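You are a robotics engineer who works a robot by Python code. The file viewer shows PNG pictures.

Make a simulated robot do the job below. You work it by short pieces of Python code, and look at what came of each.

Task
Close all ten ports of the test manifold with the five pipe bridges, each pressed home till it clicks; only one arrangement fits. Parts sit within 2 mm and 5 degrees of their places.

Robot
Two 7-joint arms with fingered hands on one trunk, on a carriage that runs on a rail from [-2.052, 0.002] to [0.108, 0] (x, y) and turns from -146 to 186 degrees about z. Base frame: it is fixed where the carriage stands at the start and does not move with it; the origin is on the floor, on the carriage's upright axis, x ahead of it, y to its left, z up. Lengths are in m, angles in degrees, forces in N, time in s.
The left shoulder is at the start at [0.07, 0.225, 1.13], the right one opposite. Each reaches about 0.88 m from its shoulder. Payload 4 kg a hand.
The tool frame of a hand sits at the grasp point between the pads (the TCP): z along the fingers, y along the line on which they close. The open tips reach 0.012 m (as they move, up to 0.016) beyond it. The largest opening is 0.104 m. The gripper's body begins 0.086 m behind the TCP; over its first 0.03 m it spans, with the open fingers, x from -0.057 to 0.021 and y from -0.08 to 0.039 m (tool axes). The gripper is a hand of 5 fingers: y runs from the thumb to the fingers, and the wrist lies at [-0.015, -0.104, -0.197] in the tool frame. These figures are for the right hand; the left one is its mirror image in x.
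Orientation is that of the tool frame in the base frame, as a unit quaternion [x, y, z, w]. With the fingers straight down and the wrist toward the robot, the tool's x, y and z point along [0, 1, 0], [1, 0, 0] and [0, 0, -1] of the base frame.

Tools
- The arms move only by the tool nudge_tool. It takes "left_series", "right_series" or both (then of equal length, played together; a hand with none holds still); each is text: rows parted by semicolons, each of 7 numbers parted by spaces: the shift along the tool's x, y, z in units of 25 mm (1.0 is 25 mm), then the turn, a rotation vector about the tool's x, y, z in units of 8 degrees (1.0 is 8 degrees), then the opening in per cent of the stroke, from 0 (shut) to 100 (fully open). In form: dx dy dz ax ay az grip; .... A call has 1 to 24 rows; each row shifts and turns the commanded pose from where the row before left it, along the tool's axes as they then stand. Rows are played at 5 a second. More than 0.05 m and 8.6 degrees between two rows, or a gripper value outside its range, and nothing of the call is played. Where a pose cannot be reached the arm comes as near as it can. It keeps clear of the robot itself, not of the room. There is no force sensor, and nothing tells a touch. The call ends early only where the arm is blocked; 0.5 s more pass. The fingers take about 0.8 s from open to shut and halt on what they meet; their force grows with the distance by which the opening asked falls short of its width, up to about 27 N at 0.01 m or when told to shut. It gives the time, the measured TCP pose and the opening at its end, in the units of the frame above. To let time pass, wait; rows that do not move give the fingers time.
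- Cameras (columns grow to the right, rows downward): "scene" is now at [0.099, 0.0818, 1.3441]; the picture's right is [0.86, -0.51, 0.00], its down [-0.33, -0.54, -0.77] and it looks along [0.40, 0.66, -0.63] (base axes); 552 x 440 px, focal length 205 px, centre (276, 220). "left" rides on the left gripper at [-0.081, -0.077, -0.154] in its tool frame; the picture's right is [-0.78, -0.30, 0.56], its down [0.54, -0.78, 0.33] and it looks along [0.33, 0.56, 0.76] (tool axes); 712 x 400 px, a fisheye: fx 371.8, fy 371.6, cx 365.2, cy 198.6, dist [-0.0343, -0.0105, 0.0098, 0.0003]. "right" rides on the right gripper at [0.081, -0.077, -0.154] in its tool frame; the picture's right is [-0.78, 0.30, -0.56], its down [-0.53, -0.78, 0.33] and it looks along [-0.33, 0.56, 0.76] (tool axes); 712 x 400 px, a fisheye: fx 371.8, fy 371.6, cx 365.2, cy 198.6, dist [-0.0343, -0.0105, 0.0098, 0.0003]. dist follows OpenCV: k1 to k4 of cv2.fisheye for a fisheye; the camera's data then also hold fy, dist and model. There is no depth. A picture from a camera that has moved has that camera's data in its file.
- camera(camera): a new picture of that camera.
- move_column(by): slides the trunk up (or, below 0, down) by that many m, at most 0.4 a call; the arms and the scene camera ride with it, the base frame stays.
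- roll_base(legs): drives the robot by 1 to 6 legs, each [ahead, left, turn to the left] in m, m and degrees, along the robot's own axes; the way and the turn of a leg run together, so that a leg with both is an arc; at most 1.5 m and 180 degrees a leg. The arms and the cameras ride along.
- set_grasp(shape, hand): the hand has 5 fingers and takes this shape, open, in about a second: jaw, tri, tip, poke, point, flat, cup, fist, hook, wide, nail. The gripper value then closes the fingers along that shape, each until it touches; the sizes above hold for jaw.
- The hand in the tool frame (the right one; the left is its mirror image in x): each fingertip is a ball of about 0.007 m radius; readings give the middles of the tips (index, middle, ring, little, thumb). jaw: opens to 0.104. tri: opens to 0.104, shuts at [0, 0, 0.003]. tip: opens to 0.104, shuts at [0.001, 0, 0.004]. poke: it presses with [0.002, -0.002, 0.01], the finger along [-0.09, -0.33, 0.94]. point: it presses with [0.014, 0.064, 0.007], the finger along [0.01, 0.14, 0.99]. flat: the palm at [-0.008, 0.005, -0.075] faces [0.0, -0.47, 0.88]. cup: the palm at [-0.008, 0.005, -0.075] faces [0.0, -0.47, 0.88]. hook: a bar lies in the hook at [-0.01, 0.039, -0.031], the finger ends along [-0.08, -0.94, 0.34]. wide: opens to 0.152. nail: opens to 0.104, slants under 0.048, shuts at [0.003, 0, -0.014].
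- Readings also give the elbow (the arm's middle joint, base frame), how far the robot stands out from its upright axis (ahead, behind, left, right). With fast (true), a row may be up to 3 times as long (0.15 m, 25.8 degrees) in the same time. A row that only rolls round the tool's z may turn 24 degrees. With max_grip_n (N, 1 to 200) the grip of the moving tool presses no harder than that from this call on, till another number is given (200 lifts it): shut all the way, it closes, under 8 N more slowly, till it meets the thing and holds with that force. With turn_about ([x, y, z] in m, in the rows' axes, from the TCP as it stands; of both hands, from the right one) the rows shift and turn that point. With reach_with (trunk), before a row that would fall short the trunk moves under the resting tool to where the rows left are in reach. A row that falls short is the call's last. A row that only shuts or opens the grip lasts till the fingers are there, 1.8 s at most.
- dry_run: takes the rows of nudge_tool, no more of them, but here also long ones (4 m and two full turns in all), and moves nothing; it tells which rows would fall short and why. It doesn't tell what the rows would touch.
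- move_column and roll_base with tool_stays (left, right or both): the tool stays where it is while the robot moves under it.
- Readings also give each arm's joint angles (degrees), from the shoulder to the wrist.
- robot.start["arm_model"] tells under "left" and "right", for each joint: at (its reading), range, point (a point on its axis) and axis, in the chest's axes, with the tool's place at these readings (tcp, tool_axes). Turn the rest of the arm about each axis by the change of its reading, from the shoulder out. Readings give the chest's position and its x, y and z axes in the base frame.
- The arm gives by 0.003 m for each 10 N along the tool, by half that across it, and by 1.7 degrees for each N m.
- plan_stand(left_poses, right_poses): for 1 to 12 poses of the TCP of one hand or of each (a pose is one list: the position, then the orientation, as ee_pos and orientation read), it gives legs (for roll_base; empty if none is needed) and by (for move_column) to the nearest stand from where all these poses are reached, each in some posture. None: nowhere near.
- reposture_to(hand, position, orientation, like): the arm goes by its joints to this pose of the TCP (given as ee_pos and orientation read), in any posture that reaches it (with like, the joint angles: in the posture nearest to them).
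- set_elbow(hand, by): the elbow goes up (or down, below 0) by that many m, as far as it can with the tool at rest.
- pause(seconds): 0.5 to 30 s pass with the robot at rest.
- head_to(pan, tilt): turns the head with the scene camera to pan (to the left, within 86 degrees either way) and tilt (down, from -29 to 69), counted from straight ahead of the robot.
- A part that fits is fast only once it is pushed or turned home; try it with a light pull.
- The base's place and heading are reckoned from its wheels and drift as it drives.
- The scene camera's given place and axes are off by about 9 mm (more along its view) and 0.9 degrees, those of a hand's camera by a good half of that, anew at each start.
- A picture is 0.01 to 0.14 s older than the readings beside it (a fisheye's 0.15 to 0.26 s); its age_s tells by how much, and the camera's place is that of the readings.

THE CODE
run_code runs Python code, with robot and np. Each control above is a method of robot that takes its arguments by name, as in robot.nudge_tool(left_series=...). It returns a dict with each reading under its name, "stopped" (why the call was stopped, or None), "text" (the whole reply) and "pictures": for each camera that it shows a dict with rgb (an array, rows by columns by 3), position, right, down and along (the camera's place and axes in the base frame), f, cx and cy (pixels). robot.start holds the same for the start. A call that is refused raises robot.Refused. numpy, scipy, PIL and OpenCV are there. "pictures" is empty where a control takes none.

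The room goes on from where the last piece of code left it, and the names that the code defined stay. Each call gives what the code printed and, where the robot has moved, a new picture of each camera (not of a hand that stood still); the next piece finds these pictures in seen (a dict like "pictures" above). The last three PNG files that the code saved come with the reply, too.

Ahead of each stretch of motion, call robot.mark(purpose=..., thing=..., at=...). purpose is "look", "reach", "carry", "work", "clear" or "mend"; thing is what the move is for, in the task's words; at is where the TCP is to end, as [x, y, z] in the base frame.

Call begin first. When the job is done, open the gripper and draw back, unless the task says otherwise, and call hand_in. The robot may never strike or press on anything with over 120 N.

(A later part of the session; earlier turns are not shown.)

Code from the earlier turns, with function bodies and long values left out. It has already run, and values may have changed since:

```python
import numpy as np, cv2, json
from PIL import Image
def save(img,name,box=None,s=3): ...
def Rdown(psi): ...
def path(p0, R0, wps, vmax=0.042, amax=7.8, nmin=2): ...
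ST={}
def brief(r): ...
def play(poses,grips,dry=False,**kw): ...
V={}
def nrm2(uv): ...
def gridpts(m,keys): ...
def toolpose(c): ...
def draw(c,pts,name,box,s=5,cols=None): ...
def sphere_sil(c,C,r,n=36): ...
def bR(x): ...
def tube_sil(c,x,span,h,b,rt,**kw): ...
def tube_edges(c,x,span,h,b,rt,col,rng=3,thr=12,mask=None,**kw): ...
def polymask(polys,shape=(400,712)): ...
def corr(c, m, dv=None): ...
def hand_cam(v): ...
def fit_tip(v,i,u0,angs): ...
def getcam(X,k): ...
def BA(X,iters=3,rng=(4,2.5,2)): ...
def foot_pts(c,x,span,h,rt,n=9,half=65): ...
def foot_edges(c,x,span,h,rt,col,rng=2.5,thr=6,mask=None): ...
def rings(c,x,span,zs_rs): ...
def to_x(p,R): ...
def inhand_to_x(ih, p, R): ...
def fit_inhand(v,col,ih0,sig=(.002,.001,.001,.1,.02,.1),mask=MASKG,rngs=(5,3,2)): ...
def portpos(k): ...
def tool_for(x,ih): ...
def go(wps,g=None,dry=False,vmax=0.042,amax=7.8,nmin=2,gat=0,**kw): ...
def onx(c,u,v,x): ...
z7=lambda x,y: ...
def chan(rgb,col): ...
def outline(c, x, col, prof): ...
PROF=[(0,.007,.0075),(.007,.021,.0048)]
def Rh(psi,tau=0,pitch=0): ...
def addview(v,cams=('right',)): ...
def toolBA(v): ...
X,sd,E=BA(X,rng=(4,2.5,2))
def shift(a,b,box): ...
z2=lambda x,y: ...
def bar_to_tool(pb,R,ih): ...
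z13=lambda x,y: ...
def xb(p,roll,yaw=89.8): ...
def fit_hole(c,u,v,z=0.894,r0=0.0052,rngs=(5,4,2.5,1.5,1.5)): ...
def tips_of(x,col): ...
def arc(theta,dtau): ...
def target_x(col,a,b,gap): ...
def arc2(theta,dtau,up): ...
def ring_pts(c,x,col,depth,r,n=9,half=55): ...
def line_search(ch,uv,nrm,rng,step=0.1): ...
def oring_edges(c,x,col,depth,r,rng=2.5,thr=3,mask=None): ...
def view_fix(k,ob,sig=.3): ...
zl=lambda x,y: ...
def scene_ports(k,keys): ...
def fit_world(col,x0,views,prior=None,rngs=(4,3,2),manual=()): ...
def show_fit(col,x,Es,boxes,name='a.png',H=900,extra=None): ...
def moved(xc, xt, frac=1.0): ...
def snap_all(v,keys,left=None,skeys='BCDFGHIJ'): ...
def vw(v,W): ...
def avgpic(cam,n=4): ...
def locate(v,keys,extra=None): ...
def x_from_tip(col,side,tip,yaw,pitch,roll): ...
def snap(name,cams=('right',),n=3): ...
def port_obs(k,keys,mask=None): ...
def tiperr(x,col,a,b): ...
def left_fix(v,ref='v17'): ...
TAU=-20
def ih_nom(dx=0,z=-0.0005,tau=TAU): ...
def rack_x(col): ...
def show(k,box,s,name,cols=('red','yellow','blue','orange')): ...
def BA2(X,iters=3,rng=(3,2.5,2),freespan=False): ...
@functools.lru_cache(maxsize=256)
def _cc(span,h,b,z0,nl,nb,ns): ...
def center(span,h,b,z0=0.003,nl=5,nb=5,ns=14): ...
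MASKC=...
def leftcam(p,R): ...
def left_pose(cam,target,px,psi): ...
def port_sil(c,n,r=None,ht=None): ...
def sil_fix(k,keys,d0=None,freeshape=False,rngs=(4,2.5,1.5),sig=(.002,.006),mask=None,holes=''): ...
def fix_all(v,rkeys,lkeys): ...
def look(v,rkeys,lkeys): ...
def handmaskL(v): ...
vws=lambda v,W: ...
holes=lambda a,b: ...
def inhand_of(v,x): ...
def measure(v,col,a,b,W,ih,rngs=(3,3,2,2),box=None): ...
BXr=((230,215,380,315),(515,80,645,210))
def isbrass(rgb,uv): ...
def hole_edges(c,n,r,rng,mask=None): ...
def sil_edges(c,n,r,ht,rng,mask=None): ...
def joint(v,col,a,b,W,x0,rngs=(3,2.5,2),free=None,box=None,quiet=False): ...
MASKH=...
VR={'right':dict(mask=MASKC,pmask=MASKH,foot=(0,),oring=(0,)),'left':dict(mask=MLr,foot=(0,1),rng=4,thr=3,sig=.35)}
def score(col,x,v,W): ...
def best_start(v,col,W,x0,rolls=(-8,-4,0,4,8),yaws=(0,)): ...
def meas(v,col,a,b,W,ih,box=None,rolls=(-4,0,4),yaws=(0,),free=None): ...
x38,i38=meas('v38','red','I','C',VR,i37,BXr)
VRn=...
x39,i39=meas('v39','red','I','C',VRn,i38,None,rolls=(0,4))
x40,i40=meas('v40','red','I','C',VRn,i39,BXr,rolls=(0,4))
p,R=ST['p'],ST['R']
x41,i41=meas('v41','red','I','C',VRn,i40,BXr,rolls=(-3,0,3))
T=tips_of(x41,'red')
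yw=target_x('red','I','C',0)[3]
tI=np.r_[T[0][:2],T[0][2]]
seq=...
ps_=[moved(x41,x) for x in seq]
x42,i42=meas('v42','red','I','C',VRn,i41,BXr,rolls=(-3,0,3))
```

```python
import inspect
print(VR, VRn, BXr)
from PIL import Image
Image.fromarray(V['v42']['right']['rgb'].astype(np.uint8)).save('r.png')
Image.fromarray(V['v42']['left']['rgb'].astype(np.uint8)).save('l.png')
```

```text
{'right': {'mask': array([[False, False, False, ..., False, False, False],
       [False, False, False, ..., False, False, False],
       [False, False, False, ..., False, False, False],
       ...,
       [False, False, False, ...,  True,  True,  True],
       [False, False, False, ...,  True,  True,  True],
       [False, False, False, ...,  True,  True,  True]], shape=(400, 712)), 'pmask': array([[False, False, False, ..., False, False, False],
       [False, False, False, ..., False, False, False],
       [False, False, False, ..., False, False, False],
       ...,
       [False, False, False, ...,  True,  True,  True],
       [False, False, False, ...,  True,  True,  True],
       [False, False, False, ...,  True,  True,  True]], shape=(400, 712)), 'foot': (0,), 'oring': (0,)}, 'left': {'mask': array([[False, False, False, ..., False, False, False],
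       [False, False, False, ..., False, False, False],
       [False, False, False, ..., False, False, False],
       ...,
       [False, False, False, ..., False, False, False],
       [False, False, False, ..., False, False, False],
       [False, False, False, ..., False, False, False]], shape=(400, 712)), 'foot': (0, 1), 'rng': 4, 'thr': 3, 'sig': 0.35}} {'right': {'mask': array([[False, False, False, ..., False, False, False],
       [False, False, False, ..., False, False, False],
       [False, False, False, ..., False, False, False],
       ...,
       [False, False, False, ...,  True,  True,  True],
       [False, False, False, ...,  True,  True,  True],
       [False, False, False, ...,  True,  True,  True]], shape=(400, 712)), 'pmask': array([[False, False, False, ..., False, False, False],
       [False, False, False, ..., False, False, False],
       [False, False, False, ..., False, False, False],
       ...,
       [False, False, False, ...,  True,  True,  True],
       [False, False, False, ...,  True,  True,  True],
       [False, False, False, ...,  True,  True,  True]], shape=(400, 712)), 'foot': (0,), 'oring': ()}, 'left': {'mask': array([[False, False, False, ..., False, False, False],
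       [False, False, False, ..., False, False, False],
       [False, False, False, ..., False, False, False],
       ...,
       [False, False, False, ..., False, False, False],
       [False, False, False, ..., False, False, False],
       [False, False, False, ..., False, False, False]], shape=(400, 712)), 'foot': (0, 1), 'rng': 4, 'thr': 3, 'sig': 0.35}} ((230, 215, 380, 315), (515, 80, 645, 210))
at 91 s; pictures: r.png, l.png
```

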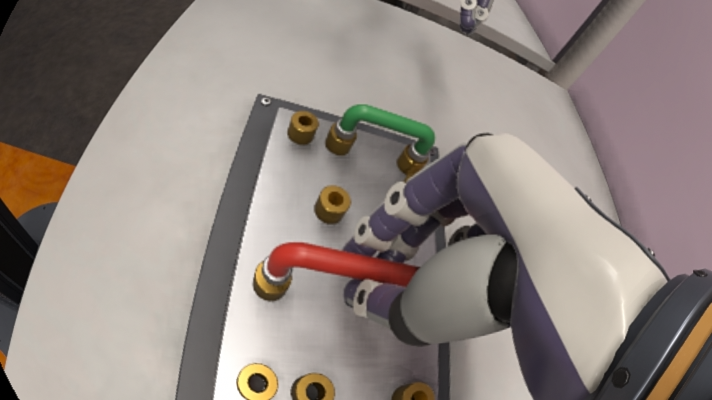

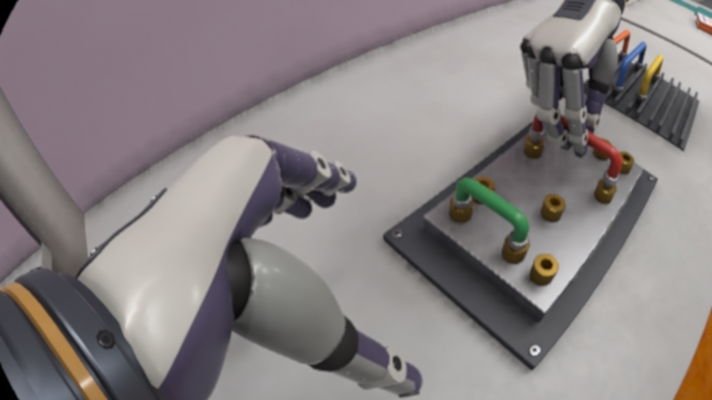

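```python
tp=ST['p']+[0,0,-0.008]
robot.mark(purpose='work',thing='red pipe bridge',at=list(map(float,tp)))
go([(tp,ST['R'])],vmax=0.003)
look('v43','JGFHD','CFGHI')
x43,i43=meas('v43','red','I','C',VRn,i42,box=BXr)
```

```text
t 91.7 stopped None pos [0.1564 0.5401 0.917 ] err mm [-0.1 -0.6 -0.3] rot err [0.01 0.16 0.05] psi 77.82 w 0.0
  q [80.2, 37.1, -81.2, 86.5, 115.6, -62.9, -31.0] elbow [0.519, 0.3483, 1.0859] chest [0.1004, -0.0003, 1.1309]
  tips [[0.0092, 0.006, 0.0042], [-0.0082, 0.0057, 0.0041], [-0.0252, -0.0069, -0.058], [-0.0363, -0.0077, -0.0638], [-0.0007, -0.0111, 0.003]]
ports ['J', 'F', 'H'] dv [-0.4  0.4  0.5  0.9 -0.1 -1.4] res px [ 0.    0.01 -0.02 -0.04  0.03  0.02]
('v43', 'left') dv [ 1.28  0.34 -2.35 -1.03 -1.87 -3.05  9.33 14.89] rms px 0.29 n [15, 24, 15, 24, 17]
t 92.2 stopped None pos [0.1563 0.54   0.9169] err mm [-0.2 -0.7 -0.4] rot err [0.08 0.08 0.06] psi 77.81 w 0.0
  q [80.1, 37.1, -81.2, 86.5, 115.6, -62.9, -31.0] elbow [0.519, 0.3483, 1.0859] chest [0.1004, -0.0003, 1.1309]
  tips [[0.0092, 0.006, 0.0042], [-0.0082, 0.0057, 0.0041], [-0.0252, -0.0069, -0.058], [-0.0363, -0.0077, -0.0638], [-0.0007, -0.0111, 0.003]]
scores [119, 118, 118]
v43 x [0.1579 0.5392 0.9252] [90.69 -0.12  0.7 ] h 21.5 b 10.6 nui [ 5.63 -0.03  5.21  9.98 15.01  5.51 -0.5   4.79  9.49 14.85]
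   rms {'r.tube': (57, 0.28), 'r.foot': (9, 0.24), 'r.hole': (70, 0.22), 'r.sil': (91, 0.46), 'l.tube': (46, 0.56), 'l.foot': (18, 0.33), 'l.hole': (61, 0.2), 'l.sil': (140, 0.39)} tip sd [0.3  0.09 0.14 0.36 0.09 0.22]
tip error mm I [  0.11  -0.07 -12.8 ] C [ -1.16  -0.08 -12.61]
   in hand [ 2.16 -1.21 -8.28] [ 14.5  -13.51  -7.32] dvR [-0.4  0.4  0.6  2.6  0.  -0.9]
at 92 s; pictures: scene, right, a.png, b.png
```

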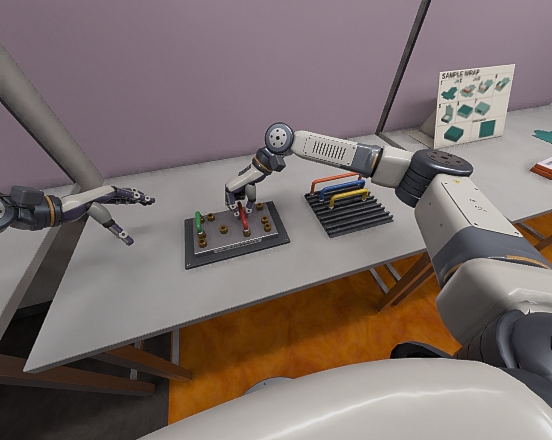

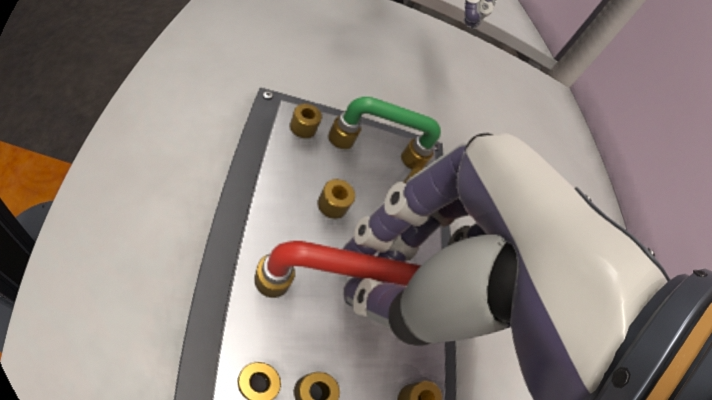

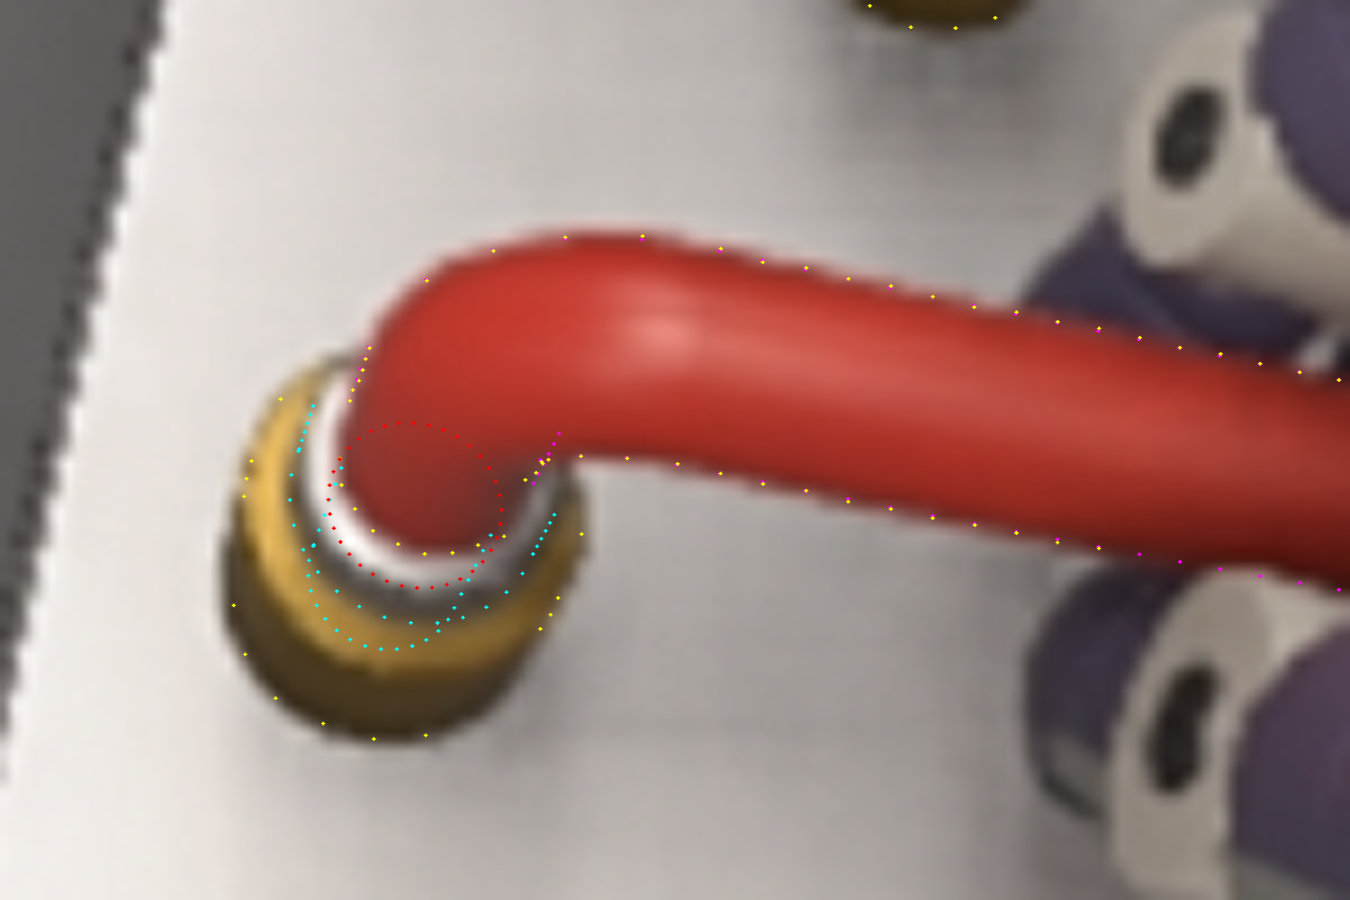

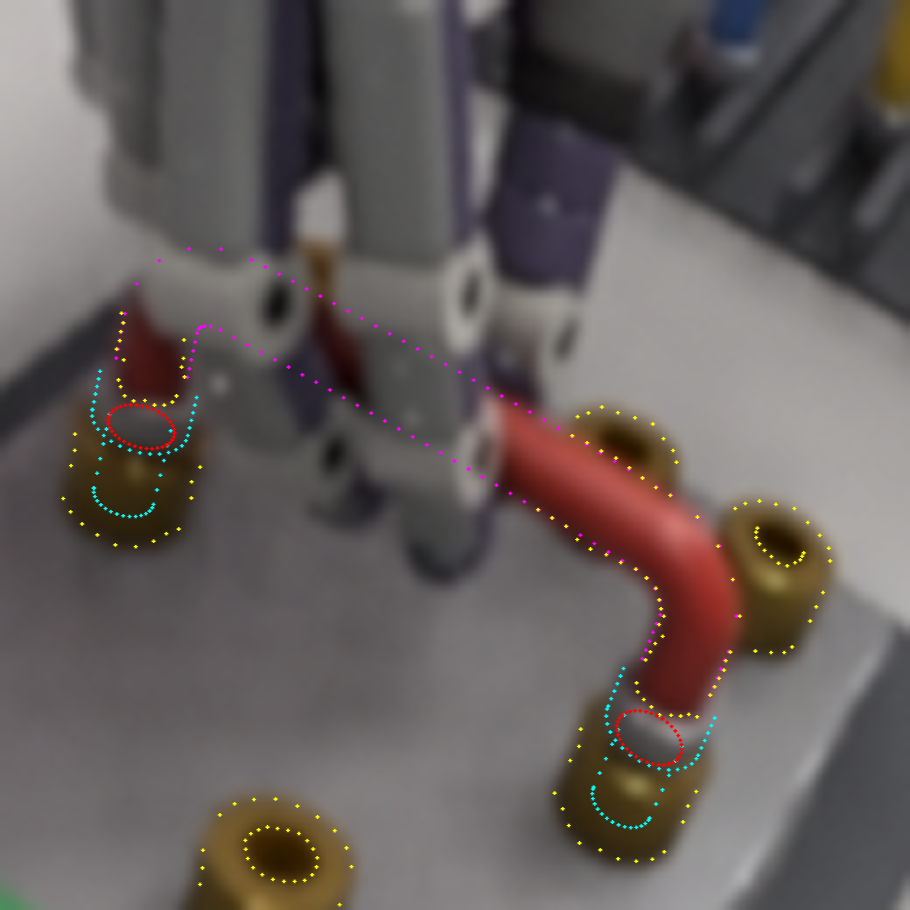

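```python
a,b=V['v42']['right']['rgb'],V['v43']['right']['rgb']
print('bar',shift(a,b,(290,238,340,280)),'hand',shift(a,b,(400,240,520,340)),'fing',shift(a,b,(350,180,420,245)))
save(np.hstack([a[230:310,240:340],b[230:310,240:340]]),'a.png',None,7)
save(V['v43']['left']['rgb'],'b.png',(430,100,650,290),6)
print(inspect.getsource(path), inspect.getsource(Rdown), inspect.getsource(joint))
print(X['shape'],PROF,TAU)
```

```text
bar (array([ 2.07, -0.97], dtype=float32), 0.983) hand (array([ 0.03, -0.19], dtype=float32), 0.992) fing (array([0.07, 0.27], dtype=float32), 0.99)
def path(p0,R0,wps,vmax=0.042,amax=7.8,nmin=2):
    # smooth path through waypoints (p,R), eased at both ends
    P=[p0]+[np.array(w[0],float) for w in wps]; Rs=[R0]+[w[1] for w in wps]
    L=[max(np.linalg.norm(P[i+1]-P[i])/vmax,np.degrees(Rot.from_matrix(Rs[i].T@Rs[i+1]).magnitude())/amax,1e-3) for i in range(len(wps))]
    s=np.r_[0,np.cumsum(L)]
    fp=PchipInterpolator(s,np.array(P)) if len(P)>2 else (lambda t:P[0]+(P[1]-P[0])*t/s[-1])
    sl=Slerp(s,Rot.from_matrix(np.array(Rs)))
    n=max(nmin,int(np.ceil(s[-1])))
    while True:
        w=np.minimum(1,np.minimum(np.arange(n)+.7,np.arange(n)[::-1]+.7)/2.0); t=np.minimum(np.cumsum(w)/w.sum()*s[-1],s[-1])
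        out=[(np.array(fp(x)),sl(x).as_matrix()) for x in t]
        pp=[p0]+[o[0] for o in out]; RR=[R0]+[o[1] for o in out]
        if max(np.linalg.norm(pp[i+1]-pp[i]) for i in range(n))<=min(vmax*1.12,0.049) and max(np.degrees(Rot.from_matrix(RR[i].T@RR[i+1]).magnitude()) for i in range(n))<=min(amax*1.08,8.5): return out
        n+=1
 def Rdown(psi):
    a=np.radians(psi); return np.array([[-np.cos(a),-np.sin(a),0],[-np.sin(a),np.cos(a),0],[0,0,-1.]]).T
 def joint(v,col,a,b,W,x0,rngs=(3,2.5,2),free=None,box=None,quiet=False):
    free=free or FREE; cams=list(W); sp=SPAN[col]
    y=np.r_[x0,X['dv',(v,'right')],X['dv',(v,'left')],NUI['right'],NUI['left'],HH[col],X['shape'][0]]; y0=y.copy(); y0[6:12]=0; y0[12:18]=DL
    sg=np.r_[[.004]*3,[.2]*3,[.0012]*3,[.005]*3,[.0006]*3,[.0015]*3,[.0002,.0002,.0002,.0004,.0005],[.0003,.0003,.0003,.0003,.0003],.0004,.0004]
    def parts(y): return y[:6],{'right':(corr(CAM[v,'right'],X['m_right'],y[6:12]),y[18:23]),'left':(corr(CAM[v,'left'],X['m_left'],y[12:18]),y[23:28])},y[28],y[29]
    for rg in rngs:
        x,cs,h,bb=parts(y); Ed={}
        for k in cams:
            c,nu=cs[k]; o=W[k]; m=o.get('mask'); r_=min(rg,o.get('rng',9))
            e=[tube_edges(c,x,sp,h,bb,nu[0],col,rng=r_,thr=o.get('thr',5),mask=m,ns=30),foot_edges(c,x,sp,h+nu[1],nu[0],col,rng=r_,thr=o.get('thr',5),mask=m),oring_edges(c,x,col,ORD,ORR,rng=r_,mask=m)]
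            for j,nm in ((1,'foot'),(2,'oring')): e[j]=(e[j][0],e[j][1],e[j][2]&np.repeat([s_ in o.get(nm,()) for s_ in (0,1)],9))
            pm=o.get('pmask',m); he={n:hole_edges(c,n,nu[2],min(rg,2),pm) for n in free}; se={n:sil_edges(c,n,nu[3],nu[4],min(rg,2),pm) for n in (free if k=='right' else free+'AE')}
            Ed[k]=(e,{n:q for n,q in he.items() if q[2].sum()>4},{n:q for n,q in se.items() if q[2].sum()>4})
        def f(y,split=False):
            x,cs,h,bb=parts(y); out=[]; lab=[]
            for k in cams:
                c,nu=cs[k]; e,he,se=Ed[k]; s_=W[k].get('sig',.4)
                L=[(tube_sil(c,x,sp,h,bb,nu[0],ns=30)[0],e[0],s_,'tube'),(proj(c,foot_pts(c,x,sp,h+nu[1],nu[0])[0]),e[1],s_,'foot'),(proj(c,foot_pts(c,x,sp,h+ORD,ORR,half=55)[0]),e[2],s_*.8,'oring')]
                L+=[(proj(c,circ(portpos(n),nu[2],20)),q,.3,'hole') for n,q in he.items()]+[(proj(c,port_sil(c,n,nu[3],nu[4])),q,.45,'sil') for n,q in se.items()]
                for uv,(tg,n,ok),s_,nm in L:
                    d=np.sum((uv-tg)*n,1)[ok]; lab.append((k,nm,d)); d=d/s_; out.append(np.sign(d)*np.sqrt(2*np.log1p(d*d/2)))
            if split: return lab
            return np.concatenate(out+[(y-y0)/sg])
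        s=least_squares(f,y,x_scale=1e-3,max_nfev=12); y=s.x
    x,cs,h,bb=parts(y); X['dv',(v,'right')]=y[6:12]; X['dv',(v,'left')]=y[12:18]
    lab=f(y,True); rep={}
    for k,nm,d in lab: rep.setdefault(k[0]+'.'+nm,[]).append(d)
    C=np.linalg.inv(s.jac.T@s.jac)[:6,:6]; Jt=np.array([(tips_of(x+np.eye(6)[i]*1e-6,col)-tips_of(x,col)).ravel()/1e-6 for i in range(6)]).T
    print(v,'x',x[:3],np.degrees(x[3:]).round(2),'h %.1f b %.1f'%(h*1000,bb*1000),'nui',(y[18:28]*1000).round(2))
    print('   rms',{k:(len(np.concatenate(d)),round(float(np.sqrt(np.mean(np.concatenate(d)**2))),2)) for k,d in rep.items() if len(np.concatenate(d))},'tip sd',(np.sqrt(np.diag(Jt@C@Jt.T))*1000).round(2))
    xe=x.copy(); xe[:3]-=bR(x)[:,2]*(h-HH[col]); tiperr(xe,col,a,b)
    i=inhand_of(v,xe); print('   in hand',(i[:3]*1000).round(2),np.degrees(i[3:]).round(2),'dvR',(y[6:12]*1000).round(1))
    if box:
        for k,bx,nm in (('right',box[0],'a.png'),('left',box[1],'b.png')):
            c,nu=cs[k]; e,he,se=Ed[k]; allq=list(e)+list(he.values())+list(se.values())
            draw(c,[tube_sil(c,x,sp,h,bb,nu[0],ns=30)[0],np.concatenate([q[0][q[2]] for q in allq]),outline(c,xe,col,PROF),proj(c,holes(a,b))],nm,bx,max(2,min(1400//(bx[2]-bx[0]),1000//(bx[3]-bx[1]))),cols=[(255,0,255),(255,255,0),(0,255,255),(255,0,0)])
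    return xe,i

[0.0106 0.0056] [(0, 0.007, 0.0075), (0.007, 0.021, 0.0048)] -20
at 92 s; pictures: a.png, b.png
```

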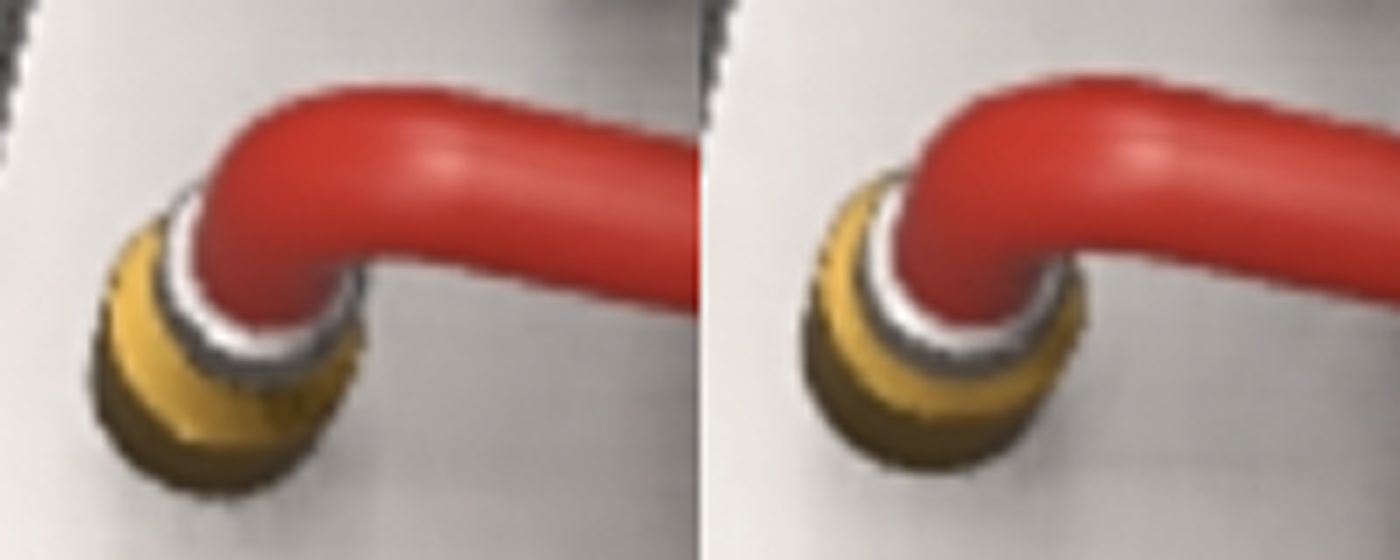

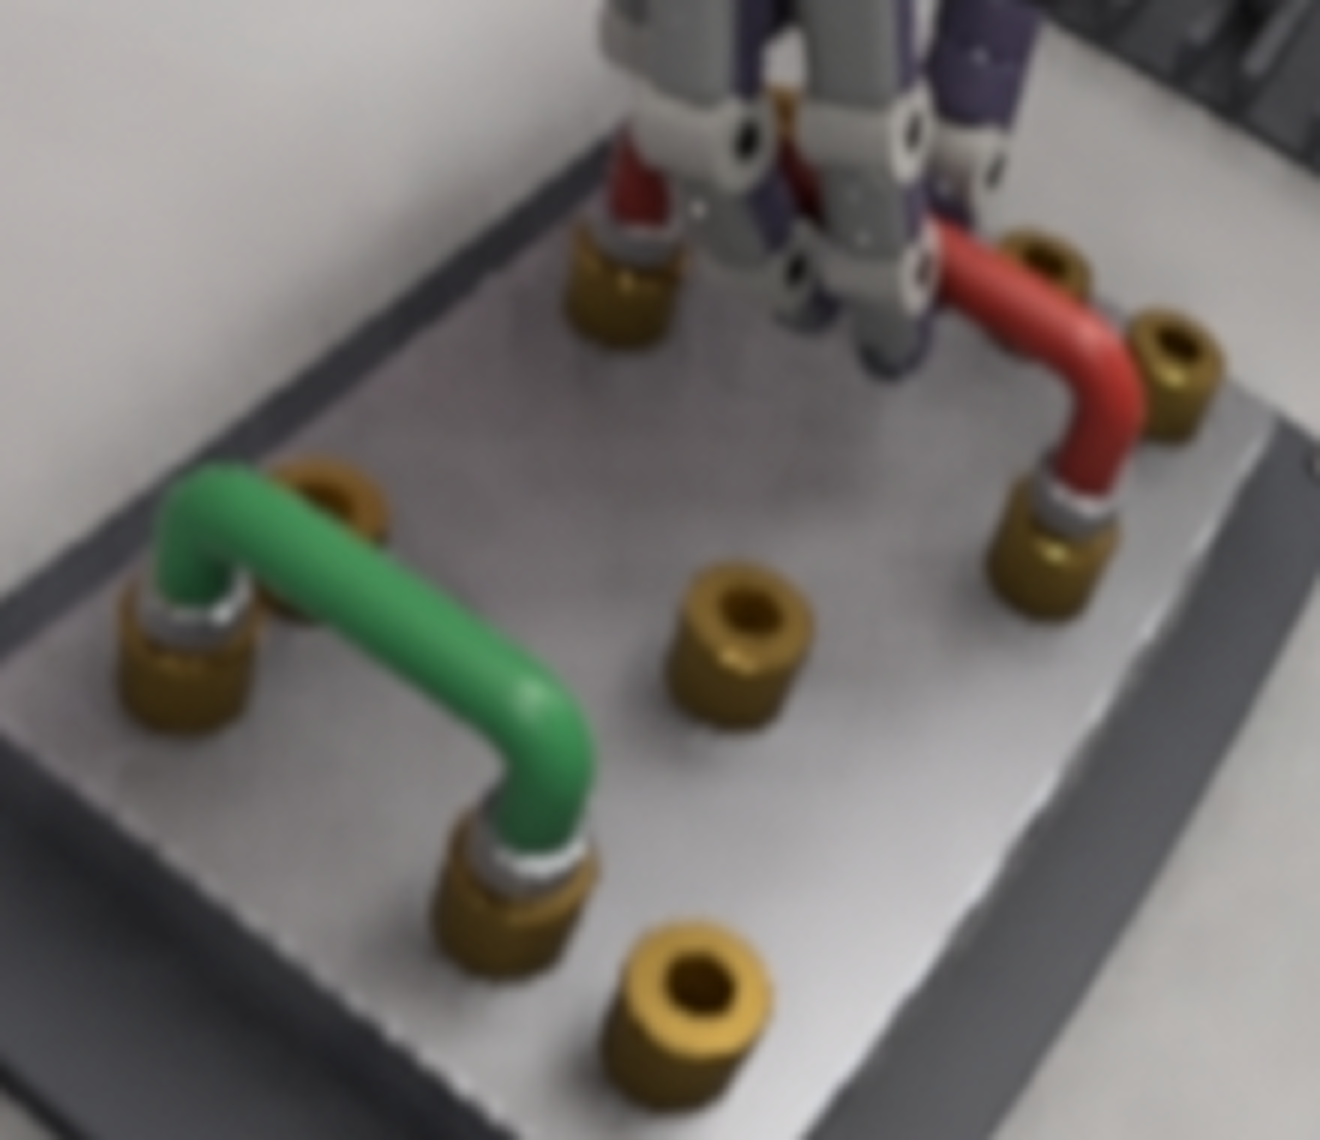

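```python
xr=target_x('red','I','C',-0.013); print(xr)
tp,tR=tool_for(xr,ih_nom(0,0.0048,0)); print(tp,np.round(tR,3))
robot.mark(purpose='reach',thing='red pipe bridge',at=list(map(float,tp)))
ps=path(ST['p'],ST['R'],[(tp,tR)],0.005,6)
ps=[(ST['p'],ST['R'])]+ps
play(ps,[21]*len(ps),max_grip_n=20)
look('v44','JGFHD','CFGHI')
print((toolBA('v44')[0]-tp)*1000)
save(V['v44']['left']['rgb'],'b.png',(430,100,650,290),5)
```

```text
[0.158  0.5394 0.9254 1.5686 0.     0.    ]
[0.1575 0.5394 0.9302] [[-0.002 -1.     0.   ]
 [-1.     0.002  0.   ]
 [ 0.     0.    -1.   ]]
t 94.4 stopped None pos [0.1568 0.5368 0.9302] err mm [-0.7 -2.6  0. ] rot err [ 0.    0.16 -0.04] psi 89.84 w 0.0223
  q [83.6, 36.9, -81.5, 92.4, 107.5, -64.6, -39.0] elbow [0.5128, 0.3522, 1.1014] chest [0.1004, -0.0003, 1.1309]
  tips [[0.0089, 0.0176, 0.004], [-0.0077, 0.0181, 0.0031], [-0.0245, -0.0067, -0.0559], [-0.036, -0.0076, -0.0618], [0.0001, -0.0191, 0.003]]
ports ['J', 'G', 'F', 'H'] dv [-0.3  0.3 -0.7  1.7  0.5 -0.5] res px [ 0.    0.02 -0.01 -0.05  0.05  0.04 -0.04 -0.01]
('v44', 'left') dv [ 1.43  0.7  -2.79 -1.83 -2.14 -3.41  9.33 14.89] rms px 0.3 n [15, 24, 15, 24, 17]
t 94.9 stopped None pos [0.1568 0.537  0.9303] err mm [-0.7 -2.4  0.1] rot err [ 0.    0.16 -0.12] psi 89.76 w 0.0223
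  q [83.6, 36.9, -81.5, 92.3, 107.5, -64.6, -39.0] elbow [0.5128, 0.3522, 1.1014] chest [0.1004, -0.0003, 1.1309]
  tips [[0.0089, 0.0176, 0.004], [-0.0077, 0.0181, 0.0031], [-0.0245, -0.0067, -0.0559], [-0.036, -0.0076, -0.0618], [0.0001, -0.0191, 0.003]]
[-0.163  -1.4871 -0.8172]
at 95 s; pictures: scene, right, b.png
```

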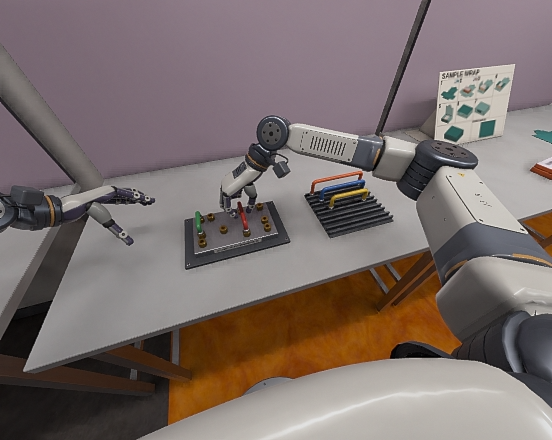

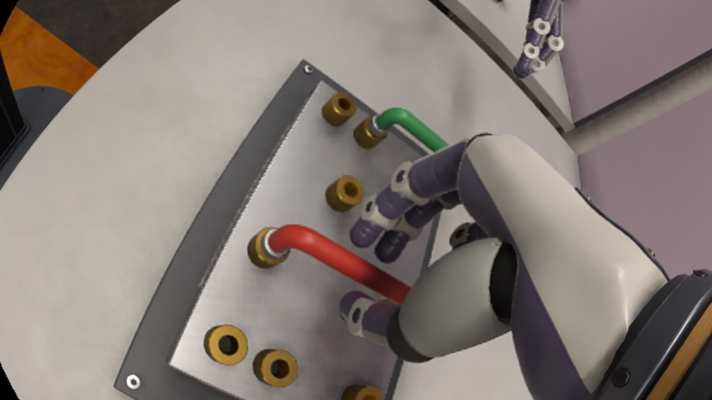

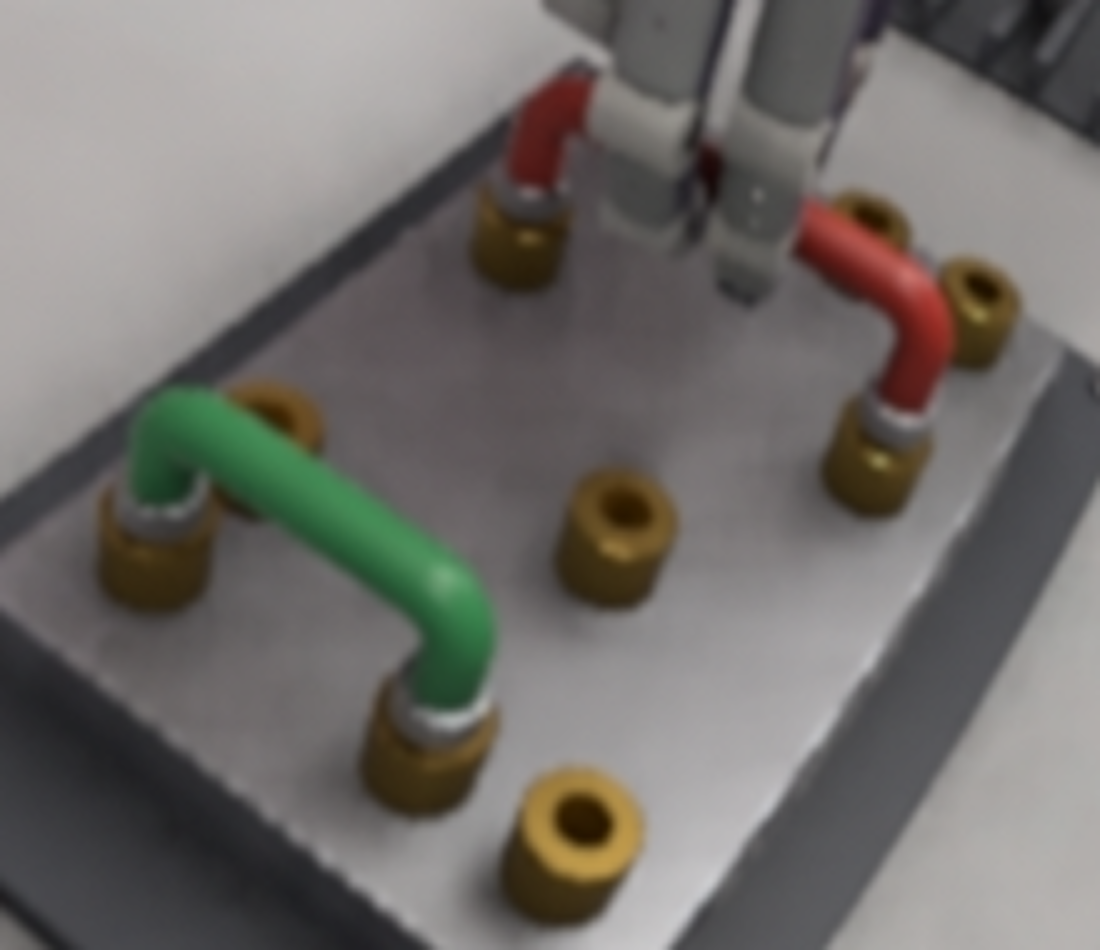

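```python
def lsh(va,vb,boxes):
    for nm,bx in boxes.items(): print(nm,shift(V[va]['left']['rgb'],V[vb]['left']['rgb'],bx),end='; ')
    print()
LB={'redI':(596,148,626,182),'redC':(528,118,548,143),'F':(535,188,572,226),'green':(455,175,535,245)}
lsh('v43','v44',LB)
p0=ST['p']+[0,0,0.0008]
robot.mark(purpose='work',thing='red pipe bridge',at=list(map(float,p0+[0,0,-0.006])))
play([(p0,ST['R'])],[0],max_grip_n=20)
go([(p0+[0,0,-0.0065],ST['R'])],vmax=0.003)
look('v45','JGFHD','CFGHI')
lsh('v44','v45',LB)
print((toolBA('v45')[0]-ST['p'])*1000)
save(V['v45']['left']['rgb'],'b.png',(430,100,650,290),5)
```

```text
redI (array([0.24, 0.01], dtype=float32), 0.984); redC (array([ 1.11, -0.64], dtype=float32), 0.394); F (array([-0.19, -0.36], dtype=float32), 0.94); green (array([-0.19,  0.01], dtype=float32), 0.972); 
t 96.1 stopped None pos [0.1574 0.5381 0.9327] err mm [-0.1 -1.3  1.7] rot err [ 0.    0.16 -0.12] psi 89.76 w 0.006
  q [83.7, 36.8, -81.5, 92.3, 107.6, -64.7, -38.9] elbow [0.5143, 0.3544, 1.0985] chest [0.1003, -0.0003, 1.1309]
  tips [[0.0098, 0.0093, 0.0037], [-0.0086, 0.0089, 0.0026], [-0.0247, -0.0072, -0.0581], [-0.0358, -0.008, -0.0635], [-0.0002, -0.0126, 0.0022]]
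t 97.1 stopped None pos [0.1575 0.5375 0.9295] err mm [ 0.  -1.9  5. ] rot err [ 0.16  0.32 -0.04] psi 89.84 w 0.0053
  q [83.4, 36.8, -81.4, 92.4, 107.4, -64.4, -39.0] elbow [0.5123, 0.3528, 1.103] chest [0.1015, -0.0011, 1.13]
  tips [[0.0071, 0.0094, 0.0042], [-0.0086, 0.0089, 0.0026], [-0.0248, -0.0063, -0.0641], [-0.0356, -0.0058, -0.0697], [-0.0008, -0.0113, 0.0015]]
ports ['J', 'G', 'F', 'H'] dv [-0.8 -0.1 -0.1 -0.9 -1.7 -2. ] res px [-0.06 -0.05  0.09  0.01 -0.03  0.09  0.01 -0.06]
('v45', 'left') dv [ 0.85 -0.25 -2.16 -2.96 -3.28 -2.45  9.33 14.89] rms px 0.27 n [15, 24, 15, 24, 16]
t 97.6 stopped None pos [0.1575 0.5374 0.9296] err mm [ 0.  -2.   5.1] rot err [ 0.16  0.32 -0.04] psi 89.84 w 0.0053
  q [83.4, 36.8, -81.4, 92.3, 107.4, -64.5, -39.0] elbow [0.5143, 0.3539, 1.1002] chest [0.1016, -0.0013, 1.1299]
  tips [[0.0071, 0.0094, 0.0042], [-0.0086, 0.0089, 0.0026], [-0.0249, -0.0055, -0.0648], [-0.0371, -0.0058, -0.0697], [-0.0008, -0.0113, 0.0015]]
redI (array([-1.37,  0.37], dtype=float32), 0.932); redC (array([-0.8 ,  0.65], dtype=float32), 0.919); F (array([-0.89, -0.11], dtype=float32), 0.994); green (array([-1.04, -0.22], dtype=float32), 0.983); 
[-1.1194 -2.3078  4.824 ]
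at 98 s; pictures: scene, right, b.png
```

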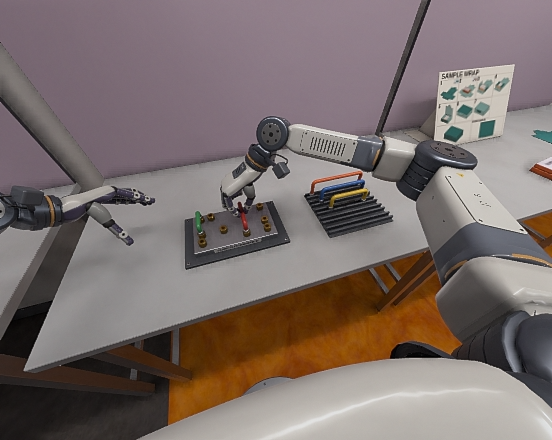

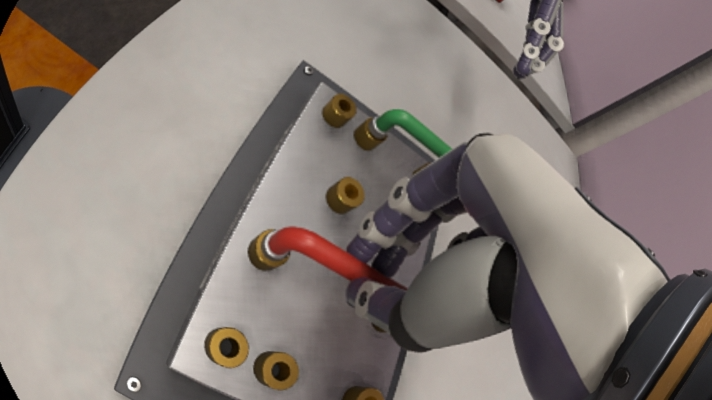

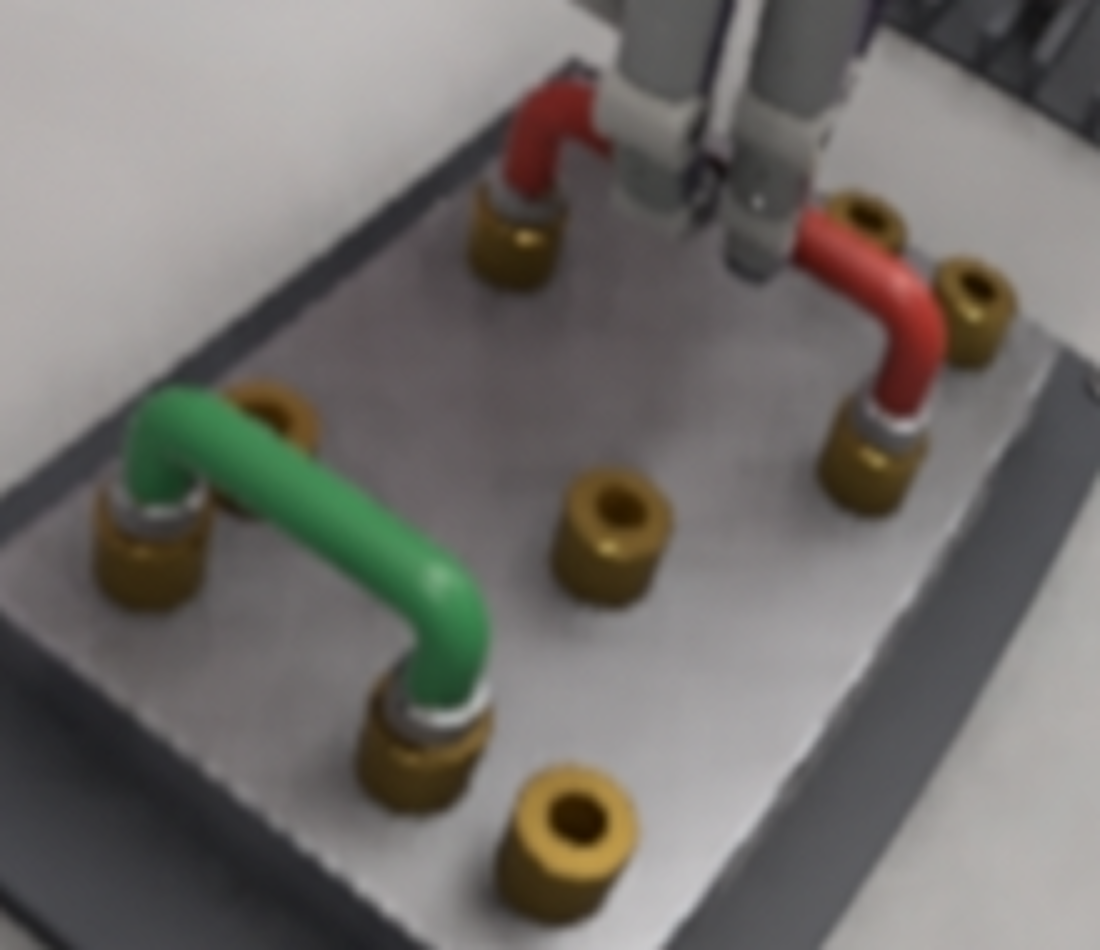

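```python
for v in ('v44','v45'):
    xx,ii=joint(v,'red','I','C',VRn,target_x('red','I','C',-0.0135),rngs=(3,2.5,2),box=BXr)
```

```text
v44 x [0.1582 0.5393 0.9252] [90.4   0.32  0.21] h 21.4 b 10.7 nui [ 5.64 -0.11  5.21 10.06 15.    5.53 -0.38  4.77  9.56 14.71]
   rms {'r.tube': (56, 0.19), 'r.foot': (9, 0.27), 'r.hole': (84, 0.21), 'r.sil': (109, 0.43), 'l.tube': (56, 0.43), 'l.foot': (18, 0.26), 'l.hole': (61, 0.25), 'l.sil': (140, 0.36)} tip sd [0.27 0.09 0.13 0.34 0.09 0.19]
tip error mm I [  0.49  -0.33 -12.4 ] C [ -0.33  -0.33 -12.91]
   in hand [-1.5  -0.91  3.67] [ 0.61  0.68 -0.1 ] dvR [-0.3  0.2 -0.7  6.1  1.8  0.1]
v45 x [0.1582 0.5394 0.924 ] [89.86  0.43  0.67] h 21.6 b 10.7 nui [ 5.64 -0.06  5.2  10.03 15.16  5.54 -0.41  4.79  9.5  14.81]
   rms {'r.tube': (55, 0.25), 'r.foot': (9, 0.26), 'r.hole': (80, 0.24), 'r.sil': (106, 0.41), 'l.tube': (59, 0.39), 'l.foot': (18, 0.49), 'l.hole': (68, 0.26), 'l.sil': (139, 0.4)} tip sd [0.26 0.09 0.14 0.35 0.09 0.19]
tip error mm I [ -0.3   -0.3  -13.61] C [ -0.27  -0.3  -14.28]
   in hand [-2.46 -1.84  4.94] [0.12 0.78 0.31] dvR [-0.7 -0.3 -0.   3.9 -0.1 -1.5]
at 98 s; pictures: a.png, b.png
```

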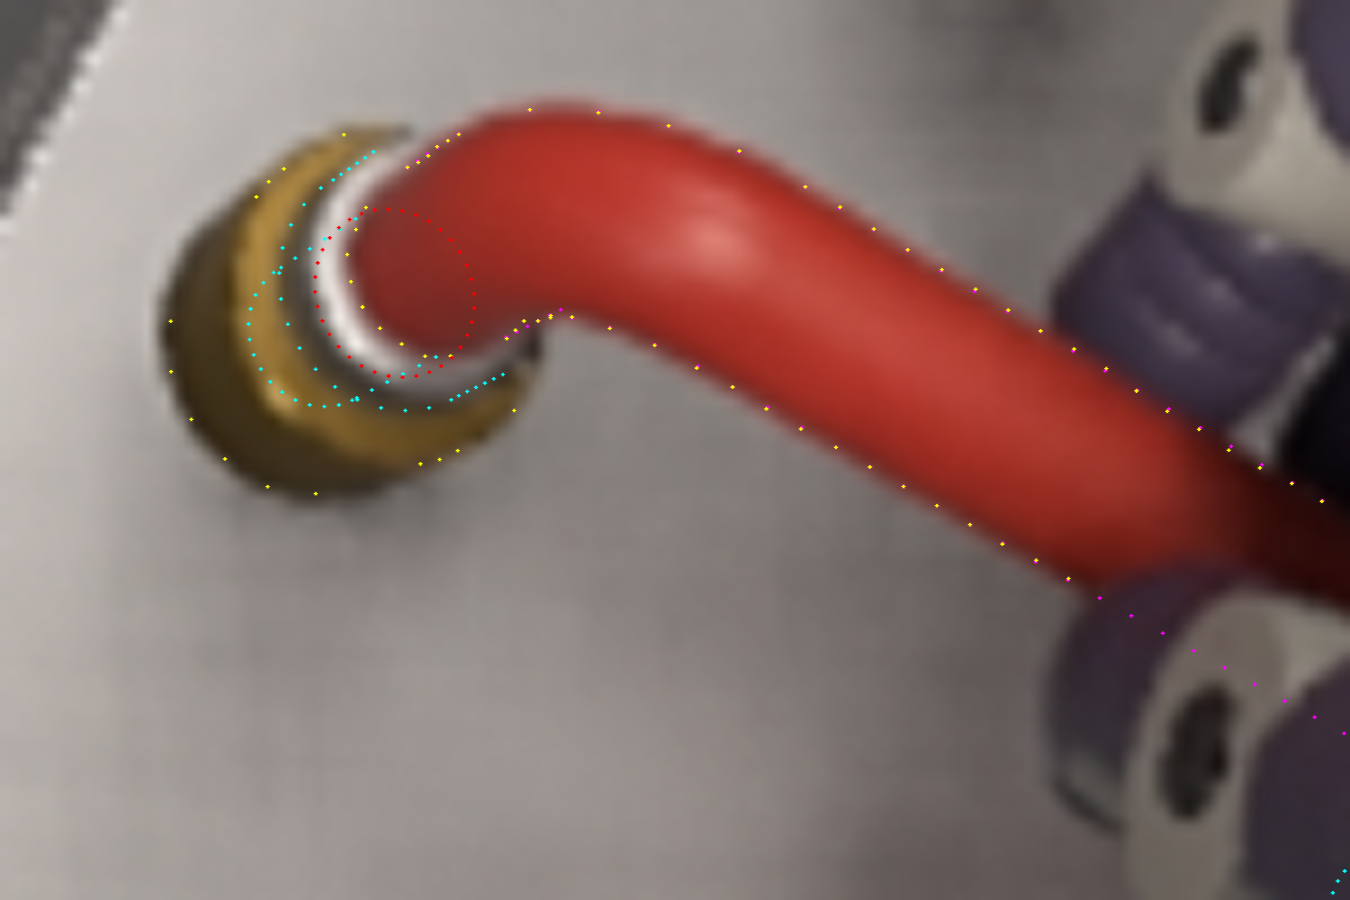

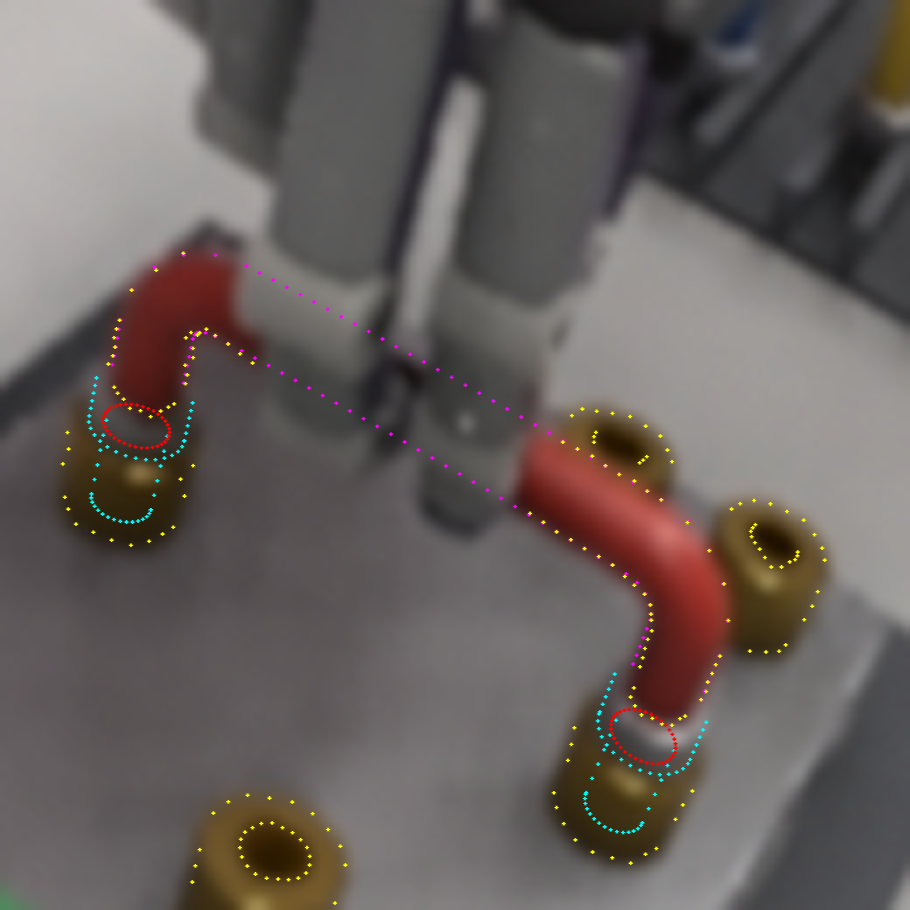

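```python
pp=ST['p'].copy()
tp=np.r_[pp[:2],0.9335]
robot.mark(purpose='work',thing='red pipe bridge',at=list(map(float,tp)))
go([(tp,ST['R'])],vmax=0.004)
look('v46','JGFHD','CFGHI')
print((toolBA('v46')[0]-ST['p'])*1000)
xx,ii=joint('v46','red','I','C',VRn,target_x('red','I','C',-0.0135),rngs=(3,2.5,2),box=BXr)
```

```text
t 98.7 stopped None pos [0.1579 0.5382 0.9313] err mm [ 0.4 -1.2 -2.2] rot err [-0.08  0.08 -0.04] psi 89.84 w 0.0054
  q [84.3, 36.8, -82.5, 92.3, 108.2, -64.2, -39.0] elbow [0.5116, 0.3544, 1.1056] chest [0.102, 0.0005, 1.1323]
  tips [[0.0071, 0.0094, 0.0042], [-0.0086, 0.0089, 0.0026], [-0.0249, -0.0055, -0.0648], [-0.0371, -0.0058, -0.0697], [-0.0008, -0.0113, 0.0015]]
ports ['J', 'G', 'F', 'H'] dv [-0.8  0.1 -2.4 -1.5 -2.4  2. ] res px [ 0.03  0.04 -0.   -0.05 -0.11 -0.03  0.07  0.04]
('v46', 'left') dv [ 0.5   0.51 -2.18 -1.8  -3.55 -3.38  9.33 14.89] rms px 0.27 n [16, 24, 15, 24, 15]
t 99.2 stopped None pos [0.1567 0.537  0.9362] err mm [-0.8 -2.4  2.7] rot err [ 0.24  0.4  -0.36] psi 89.51 w 0.0033
  q [84.7, 36.8, -82.2, 92.2, 108.3, -64.3, -39.0] elbow [0.515, 0.355, 1.1069] chest [0.1004, -0.0005, 1.1309]
  tips [[0.0071, 0.0042, 0.0032], [-0.0088, 0.0048, 0.0017], [-0.0249, -0.0055, -0.0648], [-0.0371, -0.0058, -0.0697], [-0.001, -0.003, 0.0]]
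[-1.3046 -1.5719  0.8489]
v46 x [0.1582 0.5392 0.9241] [89.93  0.27  0.55] h 21.6 b 10.8 nui [ 5.64 -0.07  5.23  9.99 14.93  5.47 -0.42  4.8   9.54 14.76]
   rms {'r.tube': (42, 0.15), 'r.foot': (9, 0.18), 'r.hole': (77, 0.21), 'r.sil': (109, 0.44), 'l.tube': (60, 0.29), 'l.foot': (18, 0.33), 'l.hole': (68, 0.22), 'l.sil': (141, 0.37)} tip sd [0.26 0.09 0.14 0.38 0.09 0.22]
tip error mm I [ -0.12  -0.36 -13.68] C [ -0.2   -0.36 -14.1 ]
   in hand [-1.5  -2.09  9.76] [0.19 0.67 0.11] dvR [-0.8 -0.1 -2.5  3.6  0.4  3.1]
at 99 s; pictures: scene, right, a.png, b.png
```

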